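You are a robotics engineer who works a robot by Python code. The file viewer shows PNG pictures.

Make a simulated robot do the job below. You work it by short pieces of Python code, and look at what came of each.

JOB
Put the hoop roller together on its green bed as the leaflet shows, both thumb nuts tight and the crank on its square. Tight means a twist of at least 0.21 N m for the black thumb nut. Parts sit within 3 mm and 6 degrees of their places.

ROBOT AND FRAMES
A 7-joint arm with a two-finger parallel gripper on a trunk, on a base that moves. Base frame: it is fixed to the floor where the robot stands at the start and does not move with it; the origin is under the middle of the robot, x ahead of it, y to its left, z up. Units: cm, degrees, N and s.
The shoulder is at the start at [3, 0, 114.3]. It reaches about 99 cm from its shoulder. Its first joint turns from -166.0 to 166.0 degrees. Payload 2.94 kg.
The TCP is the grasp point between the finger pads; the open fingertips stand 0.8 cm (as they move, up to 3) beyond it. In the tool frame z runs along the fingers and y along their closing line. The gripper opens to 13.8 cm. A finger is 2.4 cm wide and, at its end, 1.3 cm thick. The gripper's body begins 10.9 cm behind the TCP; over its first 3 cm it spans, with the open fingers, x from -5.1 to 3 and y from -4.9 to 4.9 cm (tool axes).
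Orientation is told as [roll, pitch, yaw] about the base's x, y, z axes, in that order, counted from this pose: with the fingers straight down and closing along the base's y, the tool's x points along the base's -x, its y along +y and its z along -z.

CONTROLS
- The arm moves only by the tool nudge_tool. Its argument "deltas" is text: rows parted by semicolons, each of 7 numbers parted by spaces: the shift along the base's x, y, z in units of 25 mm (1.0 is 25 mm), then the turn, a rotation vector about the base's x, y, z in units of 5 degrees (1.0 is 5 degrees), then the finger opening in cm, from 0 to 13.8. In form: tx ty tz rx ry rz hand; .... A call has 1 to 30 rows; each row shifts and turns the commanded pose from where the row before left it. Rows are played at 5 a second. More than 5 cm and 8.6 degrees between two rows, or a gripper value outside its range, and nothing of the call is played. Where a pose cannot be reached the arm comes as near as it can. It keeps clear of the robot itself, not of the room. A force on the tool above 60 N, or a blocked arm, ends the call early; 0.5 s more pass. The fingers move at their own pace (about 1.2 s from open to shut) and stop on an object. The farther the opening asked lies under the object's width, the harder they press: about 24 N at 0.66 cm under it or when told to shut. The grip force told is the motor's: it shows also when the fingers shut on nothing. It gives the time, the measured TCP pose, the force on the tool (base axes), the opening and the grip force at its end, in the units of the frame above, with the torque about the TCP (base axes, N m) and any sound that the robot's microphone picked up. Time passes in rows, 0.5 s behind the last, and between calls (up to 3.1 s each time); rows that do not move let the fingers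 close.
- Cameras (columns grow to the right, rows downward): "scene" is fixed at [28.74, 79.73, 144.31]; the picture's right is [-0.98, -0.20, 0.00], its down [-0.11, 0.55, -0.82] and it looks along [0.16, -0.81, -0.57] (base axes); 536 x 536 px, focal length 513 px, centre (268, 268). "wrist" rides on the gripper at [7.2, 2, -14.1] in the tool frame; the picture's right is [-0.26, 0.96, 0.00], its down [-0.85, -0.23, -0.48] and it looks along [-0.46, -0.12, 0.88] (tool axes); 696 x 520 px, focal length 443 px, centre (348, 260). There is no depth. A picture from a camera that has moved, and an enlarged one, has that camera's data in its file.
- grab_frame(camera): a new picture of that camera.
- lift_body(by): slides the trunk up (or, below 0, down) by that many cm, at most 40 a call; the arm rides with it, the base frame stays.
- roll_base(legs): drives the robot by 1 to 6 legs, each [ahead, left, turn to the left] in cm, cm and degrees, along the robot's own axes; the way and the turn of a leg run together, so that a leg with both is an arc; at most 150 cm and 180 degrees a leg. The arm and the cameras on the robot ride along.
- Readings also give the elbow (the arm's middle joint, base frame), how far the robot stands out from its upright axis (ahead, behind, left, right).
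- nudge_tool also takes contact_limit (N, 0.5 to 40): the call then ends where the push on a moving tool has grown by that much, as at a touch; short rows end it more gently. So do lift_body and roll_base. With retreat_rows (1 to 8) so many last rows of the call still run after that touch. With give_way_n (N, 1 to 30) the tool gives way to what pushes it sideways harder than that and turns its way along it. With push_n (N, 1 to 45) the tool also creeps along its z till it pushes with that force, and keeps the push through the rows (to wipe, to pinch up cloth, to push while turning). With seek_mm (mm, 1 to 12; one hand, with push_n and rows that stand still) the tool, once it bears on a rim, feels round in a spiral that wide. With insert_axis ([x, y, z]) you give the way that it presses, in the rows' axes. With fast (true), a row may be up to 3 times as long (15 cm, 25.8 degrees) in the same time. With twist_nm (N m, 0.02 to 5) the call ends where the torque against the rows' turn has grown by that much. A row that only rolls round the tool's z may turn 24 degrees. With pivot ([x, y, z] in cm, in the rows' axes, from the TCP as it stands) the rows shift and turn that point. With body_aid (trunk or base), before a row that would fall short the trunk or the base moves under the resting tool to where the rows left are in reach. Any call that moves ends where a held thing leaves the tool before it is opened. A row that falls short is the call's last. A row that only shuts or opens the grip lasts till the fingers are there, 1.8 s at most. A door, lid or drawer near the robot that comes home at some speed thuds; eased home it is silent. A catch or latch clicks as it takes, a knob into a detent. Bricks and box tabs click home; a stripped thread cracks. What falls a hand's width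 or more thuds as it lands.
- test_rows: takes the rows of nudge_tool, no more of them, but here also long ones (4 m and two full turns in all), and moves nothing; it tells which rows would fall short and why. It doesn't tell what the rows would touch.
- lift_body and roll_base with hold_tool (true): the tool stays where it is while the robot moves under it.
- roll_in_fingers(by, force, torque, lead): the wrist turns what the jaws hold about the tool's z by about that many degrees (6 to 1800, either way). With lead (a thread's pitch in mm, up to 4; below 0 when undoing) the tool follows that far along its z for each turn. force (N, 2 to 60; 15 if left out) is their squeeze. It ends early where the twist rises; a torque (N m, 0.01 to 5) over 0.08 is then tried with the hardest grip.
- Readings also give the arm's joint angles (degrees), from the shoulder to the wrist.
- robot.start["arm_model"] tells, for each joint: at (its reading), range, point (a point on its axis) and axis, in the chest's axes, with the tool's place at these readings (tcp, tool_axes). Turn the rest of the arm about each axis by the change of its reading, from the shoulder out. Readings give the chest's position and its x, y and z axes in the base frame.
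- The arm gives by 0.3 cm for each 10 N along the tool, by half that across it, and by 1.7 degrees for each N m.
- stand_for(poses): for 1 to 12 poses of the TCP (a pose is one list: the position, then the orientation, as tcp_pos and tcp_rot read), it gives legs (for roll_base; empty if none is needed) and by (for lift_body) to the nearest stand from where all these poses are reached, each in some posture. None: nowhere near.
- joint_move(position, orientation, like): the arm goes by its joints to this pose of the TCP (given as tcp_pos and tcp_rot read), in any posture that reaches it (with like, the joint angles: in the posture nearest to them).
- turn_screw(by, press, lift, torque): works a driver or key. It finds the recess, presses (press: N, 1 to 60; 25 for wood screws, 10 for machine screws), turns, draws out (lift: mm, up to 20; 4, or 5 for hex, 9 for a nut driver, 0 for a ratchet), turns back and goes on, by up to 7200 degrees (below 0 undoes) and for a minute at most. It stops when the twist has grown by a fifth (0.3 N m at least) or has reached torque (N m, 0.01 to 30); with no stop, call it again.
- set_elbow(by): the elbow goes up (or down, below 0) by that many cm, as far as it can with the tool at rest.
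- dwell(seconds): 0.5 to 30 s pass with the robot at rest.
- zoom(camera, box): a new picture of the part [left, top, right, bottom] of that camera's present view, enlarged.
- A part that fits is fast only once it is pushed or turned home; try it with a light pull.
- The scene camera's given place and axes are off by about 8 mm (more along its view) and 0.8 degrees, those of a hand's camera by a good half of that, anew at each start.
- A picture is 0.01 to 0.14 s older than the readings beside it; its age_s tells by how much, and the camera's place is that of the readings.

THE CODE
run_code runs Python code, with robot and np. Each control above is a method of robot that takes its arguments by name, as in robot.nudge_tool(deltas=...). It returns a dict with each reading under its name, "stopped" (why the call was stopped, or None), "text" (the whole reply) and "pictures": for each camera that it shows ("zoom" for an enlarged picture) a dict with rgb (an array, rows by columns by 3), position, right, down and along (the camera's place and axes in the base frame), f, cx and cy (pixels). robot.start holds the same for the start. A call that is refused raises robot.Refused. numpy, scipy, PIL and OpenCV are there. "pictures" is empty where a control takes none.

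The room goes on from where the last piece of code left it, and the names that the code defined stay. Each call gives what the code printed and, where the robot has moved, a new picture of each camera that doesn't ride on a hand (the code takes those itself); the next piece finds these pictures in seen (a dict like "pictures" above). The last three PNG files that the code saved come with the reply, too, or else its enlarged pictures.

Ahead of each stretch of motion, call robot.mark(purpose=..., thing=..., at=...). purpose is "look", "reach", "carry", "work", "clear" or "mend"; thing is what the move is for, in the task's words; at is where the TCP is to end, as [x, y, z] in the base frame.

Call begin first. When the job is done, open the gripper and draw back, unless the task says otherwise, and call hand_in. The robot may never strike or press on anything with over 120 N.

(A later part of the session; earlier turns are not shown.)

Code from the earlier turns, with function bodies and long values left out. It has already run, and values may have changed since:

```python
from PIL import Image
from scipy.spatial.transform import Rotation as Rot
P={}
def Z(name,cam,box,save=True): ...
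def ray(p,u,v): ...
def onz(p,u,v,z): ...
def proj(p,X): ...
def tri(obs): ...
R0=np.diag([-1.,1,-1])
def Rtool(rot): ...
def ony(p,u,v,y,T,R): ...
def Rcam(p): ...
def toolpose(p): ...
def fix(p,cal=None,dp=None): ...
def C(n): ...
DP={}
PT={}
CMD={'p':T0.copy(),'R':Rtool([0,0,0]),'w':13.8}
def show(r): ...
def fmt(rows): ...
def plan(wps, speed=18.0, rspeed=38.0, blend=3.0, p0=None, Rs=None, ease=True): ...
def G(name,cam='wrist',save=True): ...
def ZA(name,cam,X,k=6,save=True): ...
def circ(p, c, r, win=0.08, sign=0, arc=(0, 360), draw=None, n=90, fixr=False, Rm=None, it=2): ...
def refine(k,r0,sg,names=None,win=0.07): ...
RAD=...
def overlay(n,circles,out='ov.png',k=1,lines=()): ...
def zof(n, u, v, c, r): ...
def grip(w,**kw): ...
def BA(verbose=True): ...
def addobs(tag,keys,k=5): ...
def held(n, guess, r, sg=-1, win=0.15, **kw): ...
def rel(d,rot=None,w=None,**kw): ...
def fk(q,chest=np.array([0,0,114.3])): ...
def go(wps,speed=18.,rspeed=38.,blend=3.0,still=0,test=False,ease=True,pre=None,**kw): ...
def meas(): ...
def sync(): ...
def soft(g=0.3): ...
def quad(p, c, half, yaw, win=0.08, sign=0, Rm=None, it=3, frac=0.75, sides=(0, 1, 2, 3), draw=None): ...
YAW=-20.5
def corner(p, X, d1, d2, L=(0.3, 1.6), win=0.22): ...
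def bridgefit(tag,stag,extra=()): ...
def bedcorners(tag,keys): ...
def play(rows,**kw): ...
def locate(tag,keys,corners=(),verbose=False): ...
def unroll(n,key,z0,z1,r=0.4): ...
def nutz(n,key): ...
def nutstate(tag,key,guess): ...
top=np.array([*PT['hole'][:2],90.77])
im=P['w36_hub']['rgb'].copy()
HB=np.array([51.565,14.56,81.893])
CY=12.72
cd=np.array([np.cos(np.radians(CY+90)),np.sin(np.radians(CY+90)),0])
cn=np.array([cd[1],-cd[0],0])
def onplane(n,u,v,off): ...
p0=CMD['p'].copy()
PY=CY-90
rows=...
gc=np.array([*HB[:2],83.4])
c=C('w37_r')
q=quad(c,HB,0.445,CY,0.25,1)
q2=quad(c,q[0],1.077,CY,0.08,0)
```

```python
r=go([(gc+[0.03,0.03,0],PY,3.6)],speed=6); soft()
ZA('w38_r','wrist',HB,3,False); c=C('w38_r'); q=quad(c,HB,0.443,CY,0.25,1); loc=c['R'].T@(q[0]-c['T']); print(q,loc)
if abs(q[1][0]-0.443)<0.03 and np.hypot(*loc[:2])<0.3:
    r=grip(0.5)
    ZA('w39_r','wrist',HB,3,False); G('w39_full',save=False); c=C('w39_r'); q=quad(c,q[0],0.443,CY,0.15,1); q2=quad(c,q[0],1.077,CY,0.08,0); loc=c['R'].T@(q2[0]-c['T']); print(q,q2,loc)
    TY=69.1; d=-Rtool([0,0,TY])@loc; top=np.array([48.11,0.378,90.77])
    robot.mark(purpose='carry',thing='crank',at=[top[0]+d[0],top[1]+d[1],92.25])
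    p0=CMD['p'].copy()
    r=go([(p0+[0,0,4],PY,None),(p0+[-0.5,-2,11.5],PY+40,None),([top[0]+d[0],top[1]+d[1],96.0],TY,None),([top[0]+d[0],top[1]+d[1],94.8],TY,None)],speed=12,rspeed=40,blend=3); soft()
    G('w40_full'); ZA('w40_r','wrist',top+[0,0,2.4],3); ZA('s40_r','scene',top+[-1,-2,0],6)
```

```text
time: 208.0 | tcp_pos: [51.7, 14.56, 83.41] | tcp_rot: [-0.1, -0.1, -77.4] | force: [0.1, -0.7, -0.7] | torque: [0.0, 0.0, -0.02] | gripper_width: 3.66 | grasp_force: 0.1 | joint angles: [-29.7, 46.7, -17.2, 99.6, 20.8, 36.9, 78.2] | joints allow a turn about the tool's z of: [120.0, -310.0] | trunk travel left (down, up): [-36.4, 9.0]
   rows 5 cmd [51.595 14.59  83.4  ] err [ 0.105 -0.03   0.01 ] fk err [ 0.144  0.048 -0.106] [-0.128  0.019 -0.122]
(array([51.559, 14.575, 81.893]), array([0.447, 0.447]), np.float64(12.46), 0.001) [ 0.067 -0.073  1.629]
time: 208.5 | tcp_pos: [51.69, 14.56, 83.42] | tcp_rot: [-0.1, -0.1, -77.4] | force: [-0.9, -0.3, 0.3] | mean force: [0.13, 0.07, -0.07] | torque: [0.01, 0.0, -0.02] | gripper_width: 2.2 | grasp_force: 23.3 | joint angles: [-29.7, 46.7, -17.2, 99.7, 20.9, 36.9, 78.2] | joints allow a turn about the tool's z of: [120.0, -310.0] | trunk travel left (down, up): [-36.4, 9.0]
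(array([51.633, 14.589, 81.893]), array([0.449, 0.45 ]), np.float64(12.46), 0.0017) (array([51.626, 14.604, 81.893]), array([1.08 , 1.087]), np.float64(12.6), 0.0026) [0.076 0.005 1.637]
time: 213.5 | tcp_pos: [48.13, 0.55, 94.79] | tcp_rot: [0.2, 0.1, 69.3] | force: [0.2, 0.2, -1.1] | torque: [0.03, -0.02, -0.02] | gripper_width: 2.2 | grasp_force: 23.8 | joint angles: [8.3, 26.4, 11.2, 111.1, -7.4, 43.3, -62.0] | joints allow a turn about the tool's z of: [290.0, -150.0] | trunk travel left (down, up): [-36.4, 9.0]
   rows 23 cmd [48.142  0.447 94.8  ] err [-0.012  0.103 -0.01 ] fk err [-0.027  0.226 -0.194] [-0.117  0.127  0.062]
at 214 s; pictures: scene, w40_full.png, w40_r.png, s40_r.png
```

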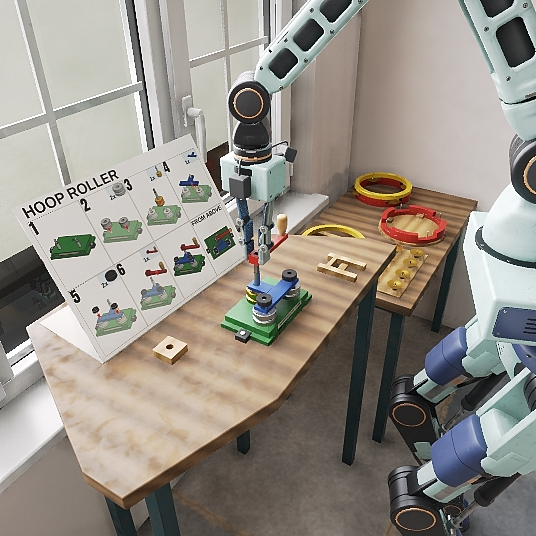

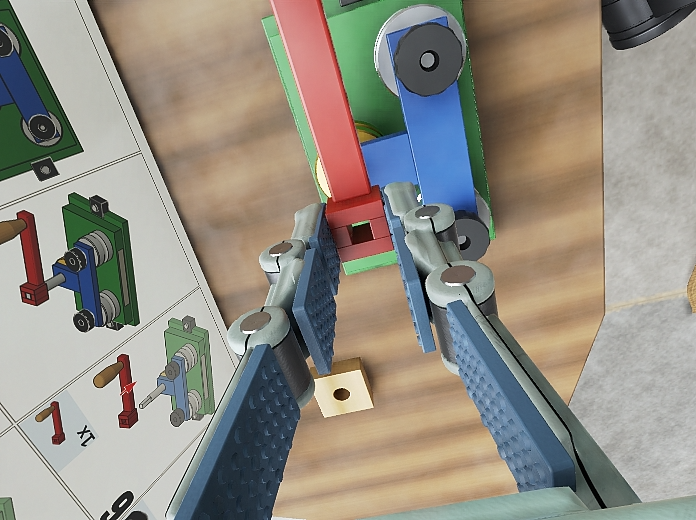

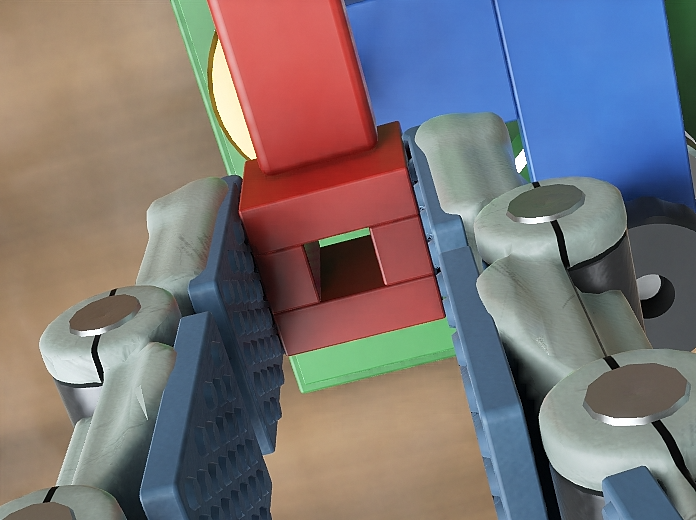

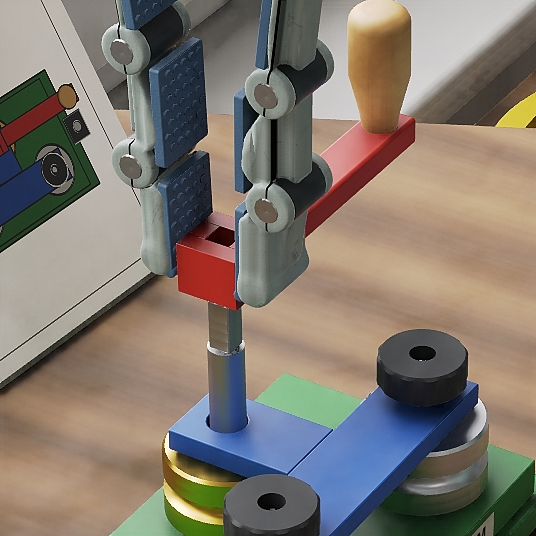

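```python
PT['nutR_hole']=np.array([*PT['postR_top'][:2],87.575]); RAD['nutR_hole']=(0.432,1)
def hubfit(tag,guess,ov=True):
    locate(tag,['postR_top','nutR_hole'],['bed_farL','bed_farR'],True)
    n=tag+'_h'; c=fix(G('tmp','wrist',False),dp=DP[tag]); X=c['T']+c['R']@guess; ZA(n,'wrist',X,4,False); c=C(n)
    im=P[n]['rgb'].copy(); yaw=Rot.from_matrix(c['R']@R0).as_euler('xyz',degrees=True)
    q=quad(c,X,0.44,yaw[2],0.06,0,draw=im); print('hole',q,'tool',yaw,'in tool',c['R'].T@(q[0]-c['T']),'pred',X)
    Image.fromarray(im).save(n+'.png')
    sn='s'+tag[1:]+'_h'; ZA(sn,'scene',X+[-1,-2,-1],6,False)
    Rh=c['R']@R0; L=[]
    for hs,dz in ((1.1,0),(0.44,0),(1.1,-1.8)):
        cs=[X+Rh@[a*hs,b*hs,dz] for a,b in [(1,1),(1,-1),(-1,-1),(-1,1)]]; L+=[(cs[i],cs[(i+1)%4]) for i in range(4)]
    cs=[X+Rh@v for v in ([-1.1,0.8,-0.8],[-10.4,0.8,-0.8],[-10.4,0.8,-1.8],[-1.1,0.8,-1.8])]; L+=[(cs[i],cs[(i+1)%4]) for i in range(4)]
    overlay(sn,[],k=3,lines=L); im=np.array(Image.open('ov.png')); u,v=(proj(C(sn),X)*3).astype(int); Image.fromarray(im[max(v-450,0):v+450,max(u-250,0):u+650]).save('ov.png')
    print('offset',top-X,top-q[0]); return X,q
Xh,q=hubfit('w40',loc)
```

```text
postR_top (array([42.365, -2.328, 87.086]), 0.3, 0.0021, 90) [ 0.193 -0.013  0.   ] True
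nutR_hole (array([42.363, -2.327, 87.575]), 0.436, 0.0001, 90) [ 0.191 -0.012  0.   ] True
bed_farL [ 0.26  -0.047  0.   ]
bed_farR [ 0.217 -0.015  0.   ]
located with 3 [-0.186  0.01  -0.011  0.009  0.042 -0.029] res [ 0.1  0.  -0.1 -0.   0.5 -0.3]
hole (array([48.028,  0.436, 93.134]), array([0.443, 0.45 ]), np.float64(69.07), 0.0016) tool [ 0.12   0.025 69.216] in tool [ 0.067 -0.021  1.637] pred [48.     0.436 93.134]
offset [ 0.11  -0.058 -2.364] [ 0.082 -0.058 -2.364]
at 214 s; pictures: w40_h.png, ov.png
```

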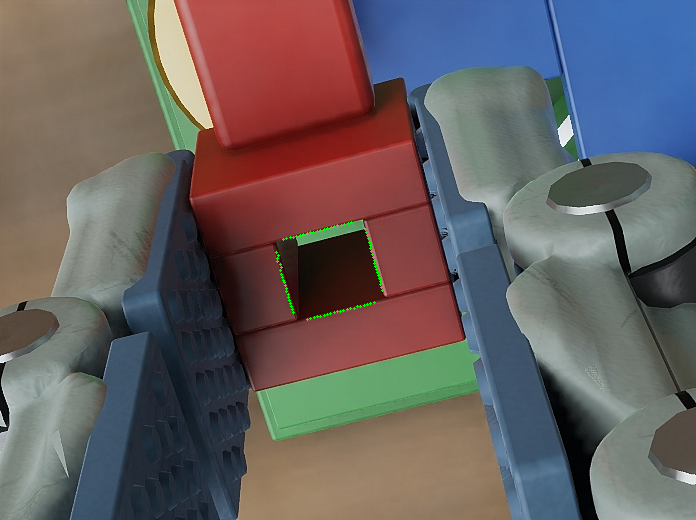

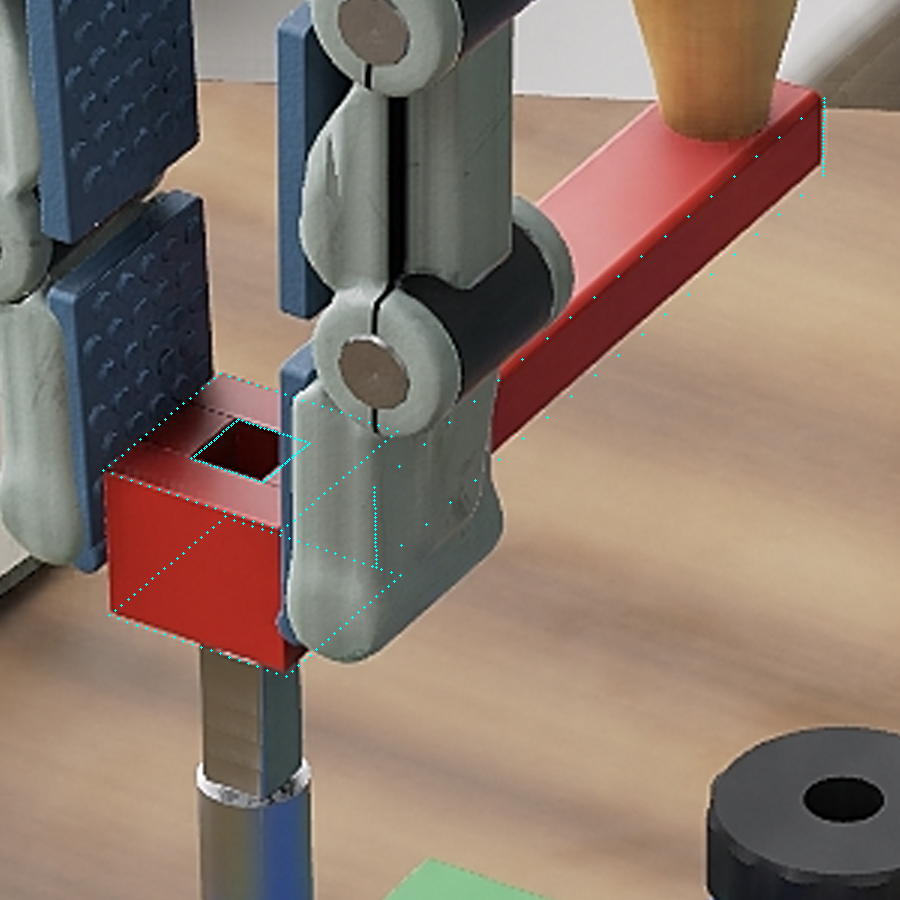

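```python
w=CMD['w']
r=play([[0.045/2.5,-0.025/2.5,-0.19/2.5,0,0,0,w]]*2)
Xh,q=hubfit('w41',loc)
```

```text
time: 214.3 | tcp_pos: [48.21, 0.63, 94.25] | tcp_rot: [0.1, 0.3, 69.1] | force: [-0.4, -0.1, -1.4] | torque: [0.06, 0.0, -0.02] | gripper_width: 2.2 | grasp_force: 23.7 | joint angles: [8.1, 27.0, 11.1, 111.0, -7.6, 42.9, -61.8] | joints allow a turn about the tool's z of: [290.0, -150.0] | trunk travel left (down, up): [-36.4, 9.0]
   cmd [48.213  0.416 94.423] meas [48.157  0.577 94.345]
postR_top (array([42.428, -2.332, 87.086]), 0.3, 0.0023, 90) [ 0.256 -0.018  0.   ] True
nutR_hole (array([42.428, -2.331, 87.575]), 0.437, 0.0002, 90) [ 0.256 -0.017  0.   ] True
bed_farL [ 0.266 -0.006  0.   ]
bed_farR [-0.196  0.093  0.   ]
located with 3 [-0.253  0.012  0.072 -0.    -0.019  0.052] res [  0.3  -0.1   0.1  -0.2 -14.9   7.5]
hole (array([48.175,  0.453, 92.902]), array([0.443, 0.451]), np.float64(69.22), 0.0015) tool [ 0.041 -0.012 69.17 ] in tool [ 0.066 -0.022  1.637] pred [48.146  0.452 92.902]
offset [-0.036 -0.074 -2.132] [-0.065 -0.075 -2.132]
at 214 s; pictures: scene, w41_h.png, ov.png
```

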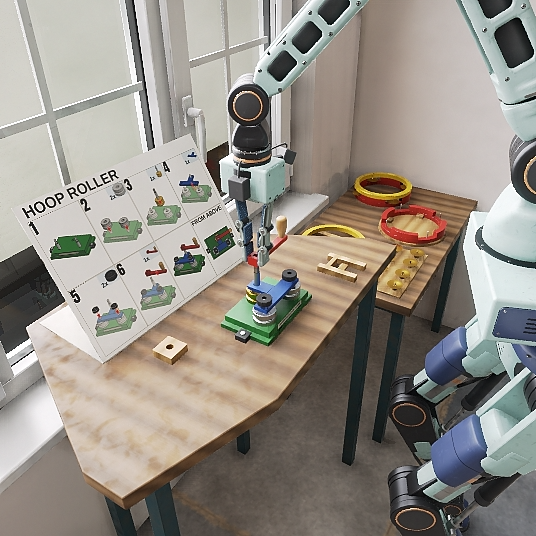

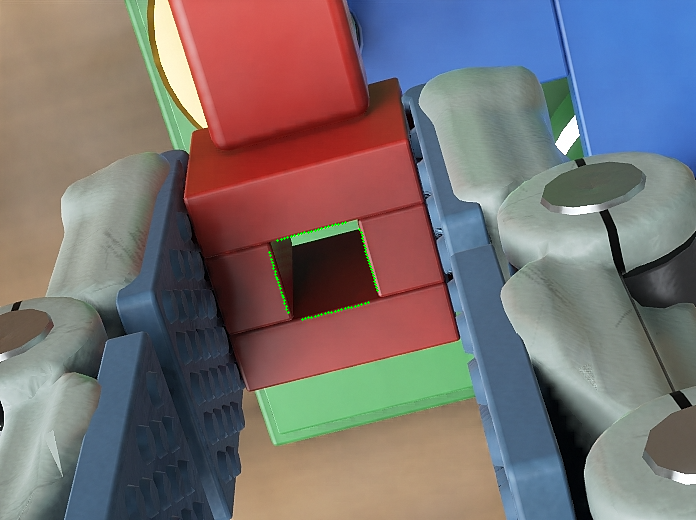

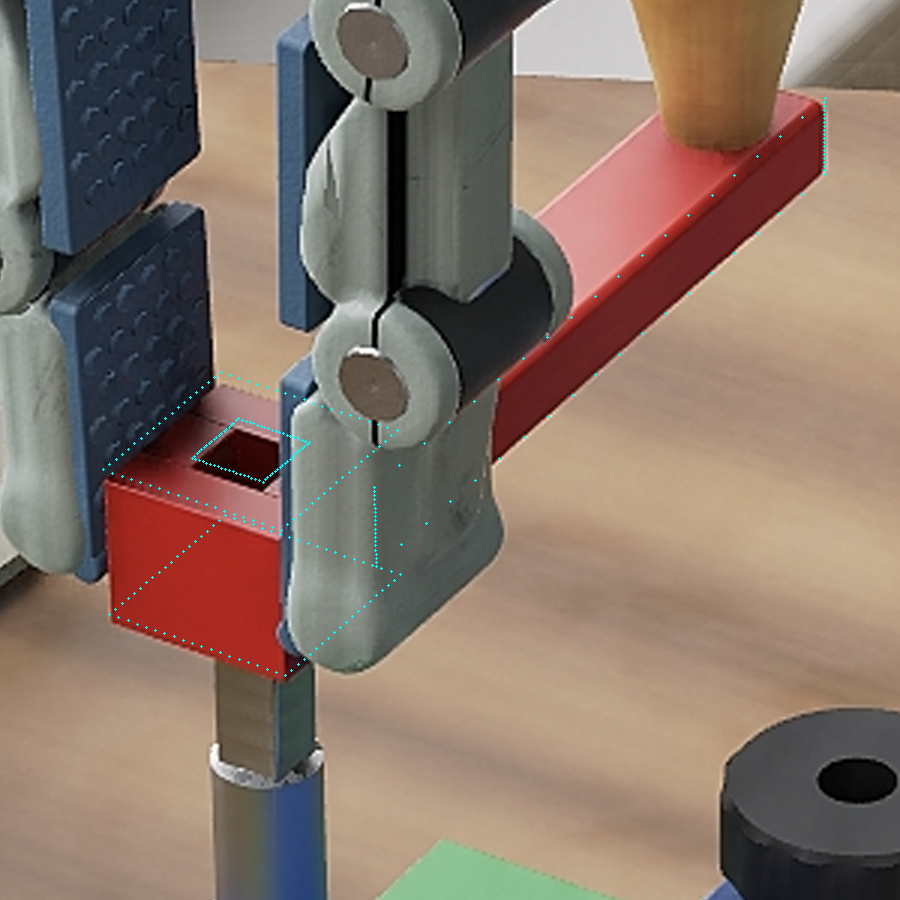

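```python
rows=[[-0.035/2.5,-0.08/2.5,-0.03/2.5,0,0,0,w],[0,0,-0.07/2.5,0,0,0,w]]+[[0,0,-0.11/2.5,0,0,0,w]]*5+[[0,0,-0.22/2.5,0,0,0,w]]*5+[[0,0,-0.11/2.5,0,0,0,w]]*5
r=play(rows,contact_limit=3)
Xh,q=hubfit('w42',loc)
```

```text
time: 218.3 | tcp_pos: [48.37, 0.49, 92.26] | tcp_rot: [0.1, 0.3, 69.1] | force: [-1.0, 1.3, -0.1] | torque: [0.07, 0.01, -0.04] | gripper_width: 2.2 | grasp_force: 23.9 | joint angles: [7.9, 29.2, 10.6, 111.5, -8.3, 40.2, -61.4] | joints allow a turn about the tool's z of: [290.0, -150.0] | trunk travel left (down, up): [-36.4, 9.0] | stopped in row 17: the force on the tool changed by as much as was asked; the commanded pose now lies on the row's line, as far along as the tool got
   cmd [48.178  0.336 92.123] meas [48.24   0.395 92.368]
postR_top (array([42.287, -2.281, 87.086]), 0.301, 0.0012, 90) [0.115 0.034 0.   ] True
nutR_hole (array([42.286, -2.279, 87.575]), 0.438, 0.0001, 90) [0.114 0.035 0.   ] True
bed_farL [0.269 0.02  0.   ]
bed_farR [0.161 0.005 0.   ]
located with 3 [-0.117 -0.028 -0.054  0.018  0.035 -0.013] res [ 0.   0.  -0.2 -0.1  1.3 -0.2]
hole (array([48.171,  0.368, 90.789]), array([0.419, 0.453]), np.float64(68.99), 0.0017) tool [ 0.071 -0.028 69.12 ] in tool [ 0.045 -0.019  1.637] pred [48.137  0.347 90.789]
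offset [-0.027  0.031 -0.019] [-0.061  0.01  -0.019]
at 218 s; pictures: scene, w42_h.png, ov.png
```

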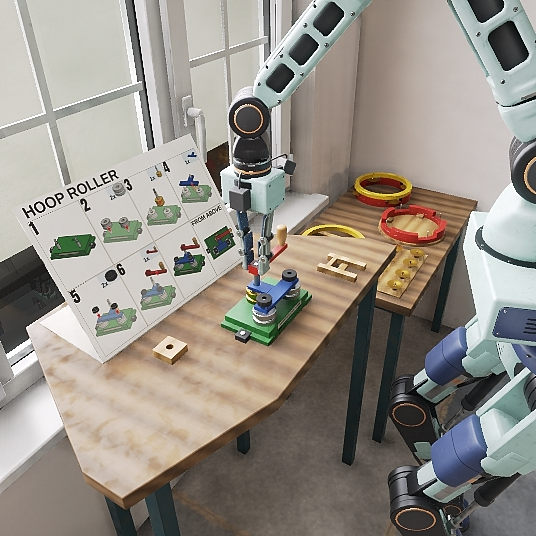

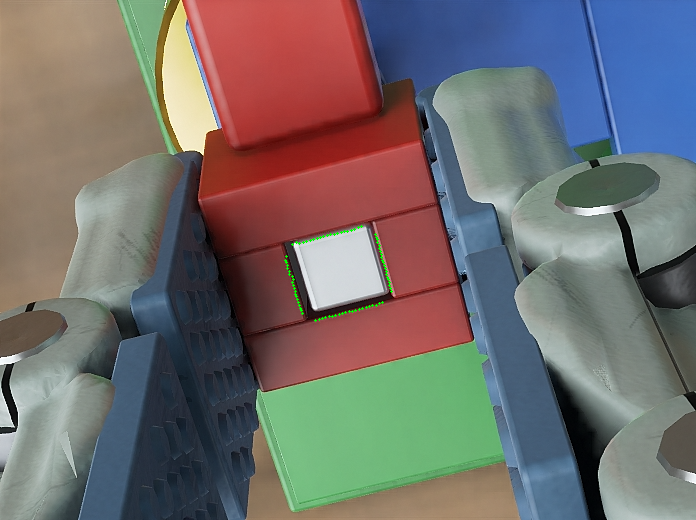

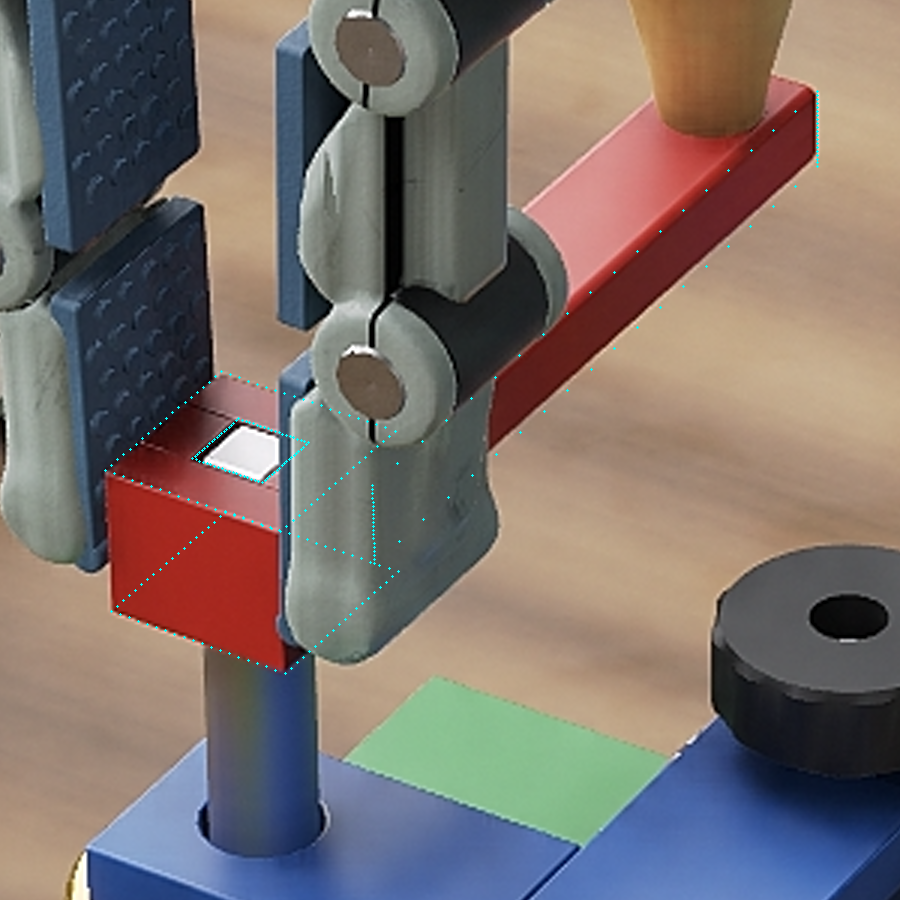

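```python
robot.mark(purpose='work',thing='crank',at=list(CMD['p']))
r=play([[-0.03/2.5,0.01/2.5,-0.1/2.5,0,0,0,w]]+[[0,0,-0.1/2.5,0,0,0,w]]*2+[[0,0,0,0,0,0,w]]*2)
Xh,q=hubfit('w43',loc)
```

```text
time: 219.3 | tcp_pos: [48.36, 0.49, 92.26] | tcp_rot: [0.1, 0.3, 69.1] | force: [-1.5, 0.7, 7.1] | mean force: [-1.8, 0.23, 6.65] | torque: [0.08, 0.08, 0.01] | gripper_width: 2.2 | grasp_force: 23.9 | joint angles: [7.9, 29.3, 10.6, 111.4, -8.3, 40.1, -61.3] | joints allow a turn about the tool's z of: [290.0, -150.0] | trunk travel left (down, up): [-36.4, 9.0]
   cmd [48.21   0.405 92.068] meas [48.301  0.401 92.345]
postR_top (array([42.289, -2.283, 87.086]), 0.301, 0.0022, 90) [0.117 0.032 0.   ] True
nutR_hole (array([42.288, -2.281, 87.575]), 0.438, 0.0001, 90) [0.116 0.033 0.   ] True
bed_farL [0.269 0.02  0.   ]
bed_farR [0.166 0.004 0.   ]
located with 3 [-0.118 -0.026 -0.055  0.017  0.038 -0.016] res [ 0.   0.  -0.2 -0.1  1.4 -0.3]
hole (array([48.171,  0.369, 90.787]), array([0.419, 0.452]), np.float64(68.95), 0.0019) tool [ 0.02  -0.005 69.117] in tool [ 0.045 -0.019  1.637] pred [48.138  0.348 90.787]
offset [-0.028  0.03  -0.017] [-0.061  0.009 -0.017]
at 219 s; pictures: scene, w43_h.png, ov.png
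```

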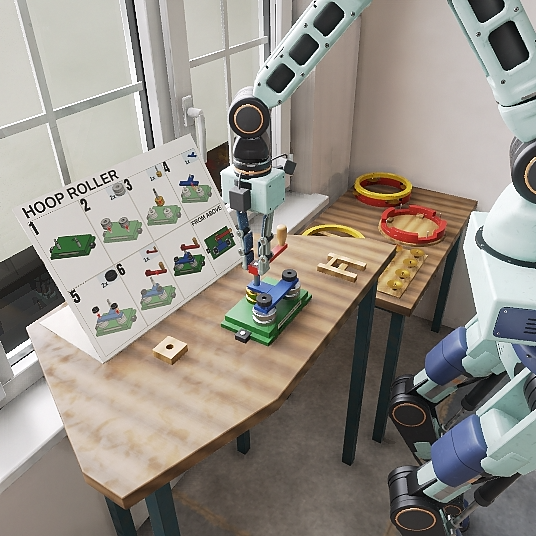

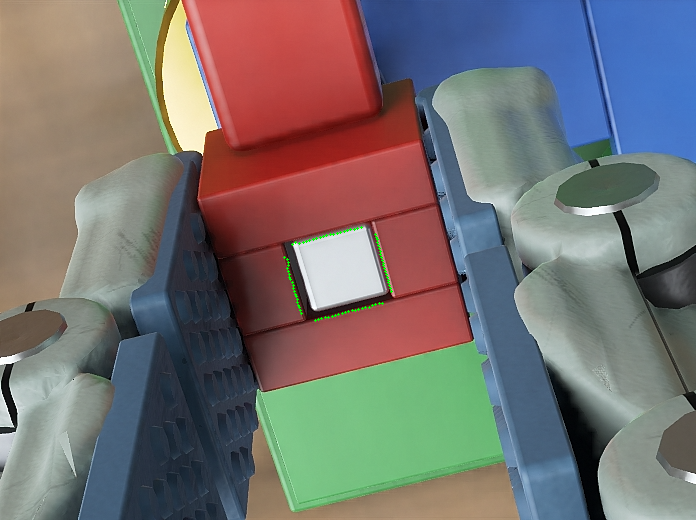

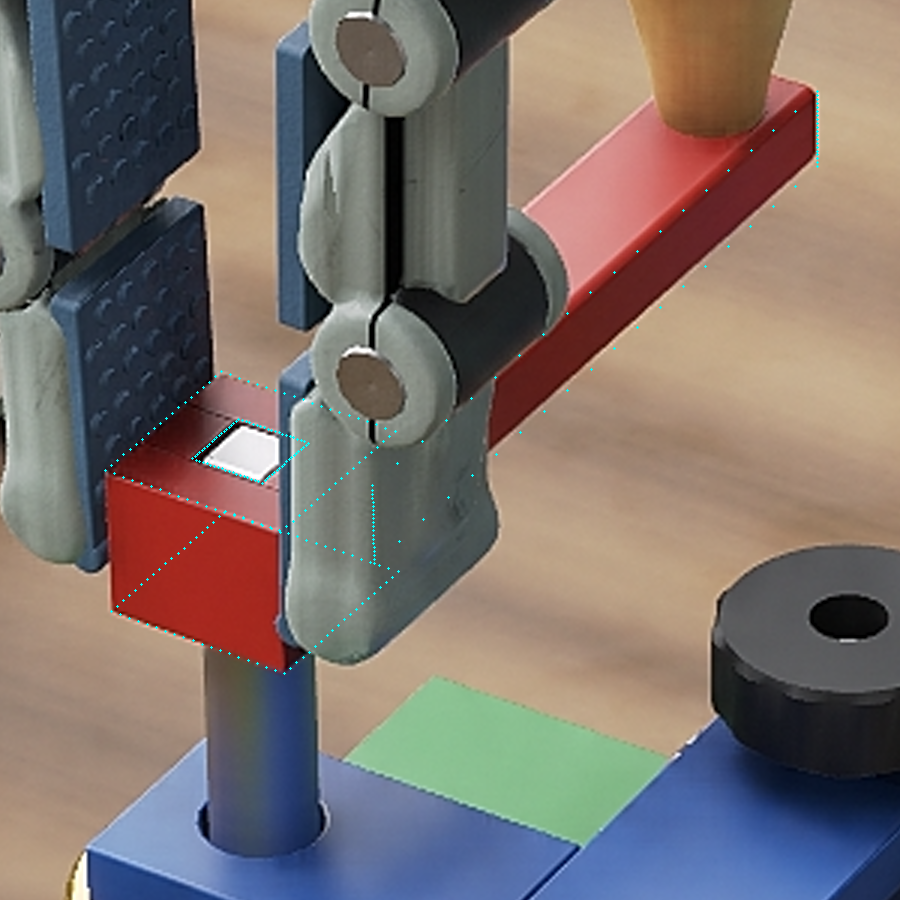

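```python
p0=CMD['p']+np.array([-0.06,0,0.27]); end=np.array([44.0,2.0,106.0])
robot.mark(purpose='clear',thing='crank',at=list(end))
CMD['w']=4.4
rows,_,_,_=plan([(p0+[0,0,6],None,6.0),(end,None,10.0)],speed=12,blend=3,p0=p0)
r=play([[-0.06/2.5,0,0.27/2.5,0,0,0,w],[0,0,0,0,0,0,4.4]]+rows)
G('w44_full'); ZA('w44_r','wrist',[45,-1,88],1.8); ZA('s44_r','scene',[45.5,-1,87],4.5)
```

```text
time: 222.4 | tcp_pos: [43.94, 2.2, 106.06] | tcp_rot: [0.1, 0.3, 69.0] | force: [0.4, -0.1, -0.1] | torque: [0.03, -0.01, -0.02] | gripper_width: 9.99 | grasp_force: 0.0 | joint angles: [9.2, 10.6, 13.7, 112.3, -3.1, 57.6, -63.1] | joints allow a turn about the tool's z of: [240.0, -110.0] | trunk travel left (down, up): [-36.4, 9.0]
   cmd [ 44.   2. 106.] meas [ 43.937   2.069 106.078]
at 222 s; pictures: scene, w44_full.png, w44_r.png, s44_r.png
```

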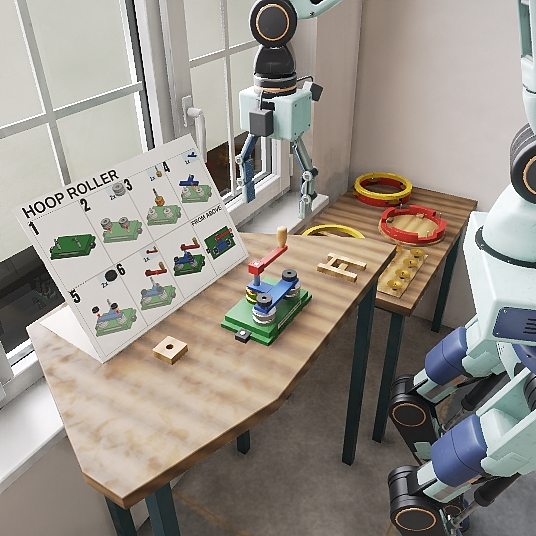

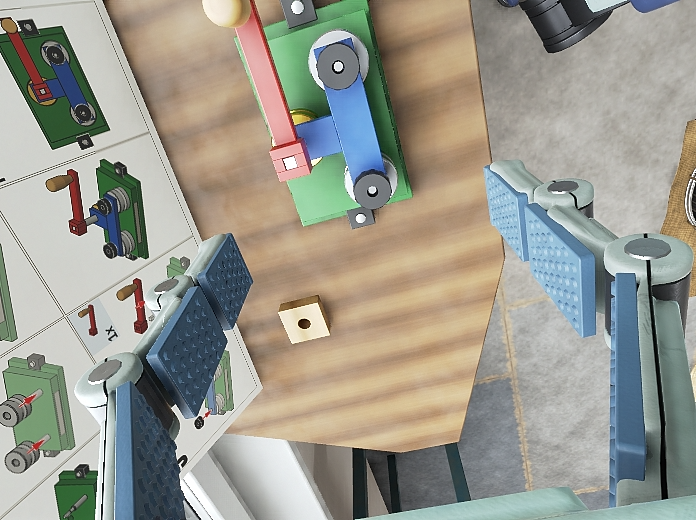

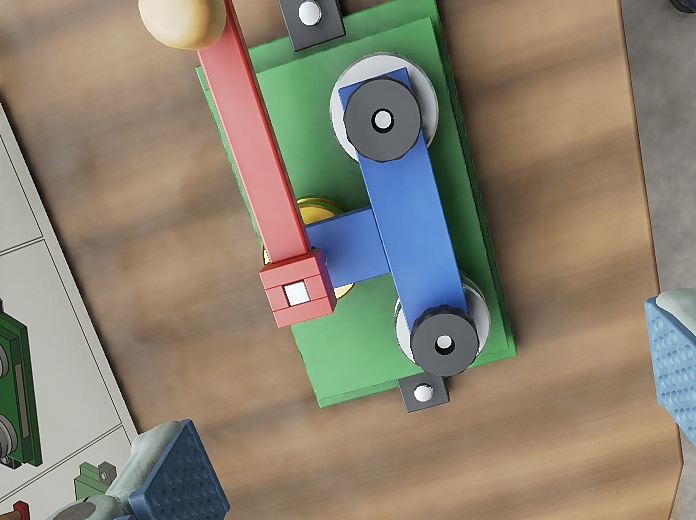

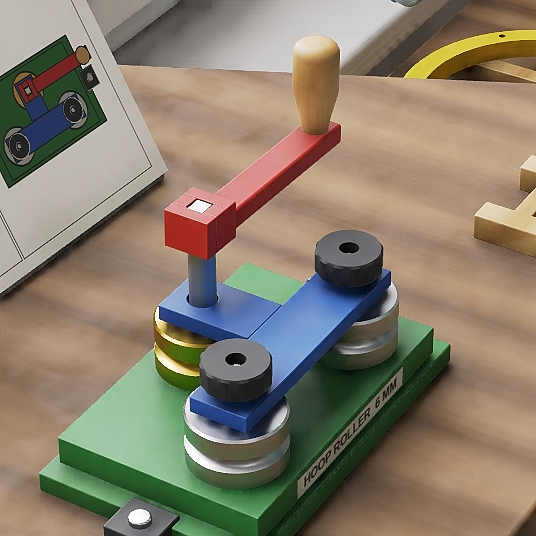

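```python
locate('w44',['postR_top','postL_top','boltL','boltR'])
ZA('w44_h','wrist',top,5); ZA('s44_z','scene',[46,-1,88],6)
print('hub',quad(C('w44_h'),top,1.078,69.3,0.15,0),'shaft axis',PT['hole'][:2])
Xe,e=tri([(C('s44_r'),317,45),(C('w44_r'),179,4)]); d=Xe-top; print('handle top',Xe,e,'dir',np.degrees(np.arctan2(d[1],d[0])),'(bed -110.5) droop deg',np.degrees(np.arctan2(3.65,9.41)-np.arctan2(d[2],np.hypot(*d[:2]))))
print(nutz('s44_z','postL_top')[0],nutz('s44_z','postR_top')[0])
print('brass',circ(C('s44_z'),[*PT['hole'][:2],85.05],2.1,0.08,0,arc=(10,75),fixr=True))
G('s44_full','scene',False)
d=np.abs(P['s44_full']['rgb'].astype(int)-P['s_full']['rgb'].astype(int)).sum(-1)
Image.fromarray(np.clip(d*2,0,255).astype(np.uint8)).save('diff.png')
```

```text
located with 4 [-0.087  0.056 -0.004  0.033  0.003  0.028] res [ 0.3  0.1  0.3 -0.5 -0.2  0.3 -0.3  0.1]
hub (array([48.15 ,  0.295, 90.77 ]), array([1.099, 1.08 ]), np.float64(68.71), 0.0022) shaft axis [48.108  0.375]
handle top [44.637 -8.554 93.889] [0.083, 0.083] dir -111.24519561625047 (bed -110.5) droop deg 3.1735160918855154
[45.396  6.305 87.578] [42.172 -2.315 87.575]
brass (array([48.131,  0.295, 85.05 ]), 2.1, 0.0055, 88)
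at 222 s; pictures: w44_h.png, s44_z.png, diff.png
```

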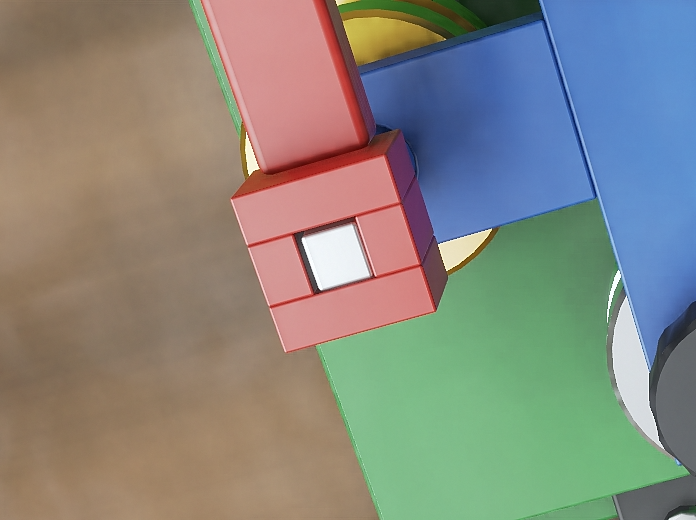

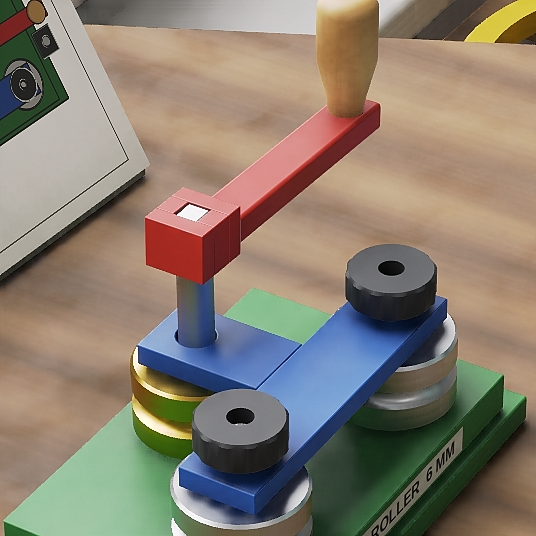

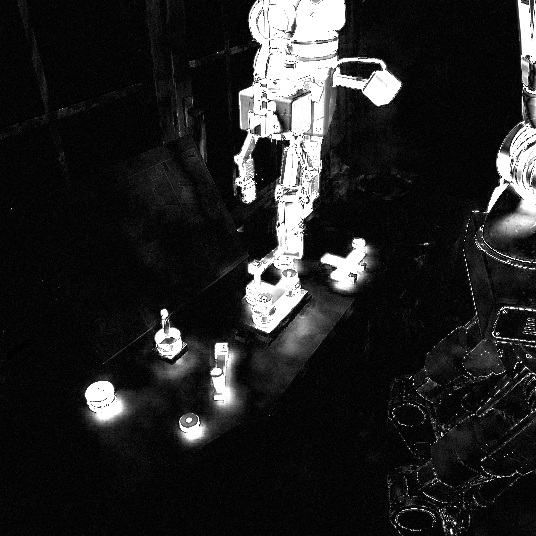

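Request:
hand_in()

```text
Handed in.
```

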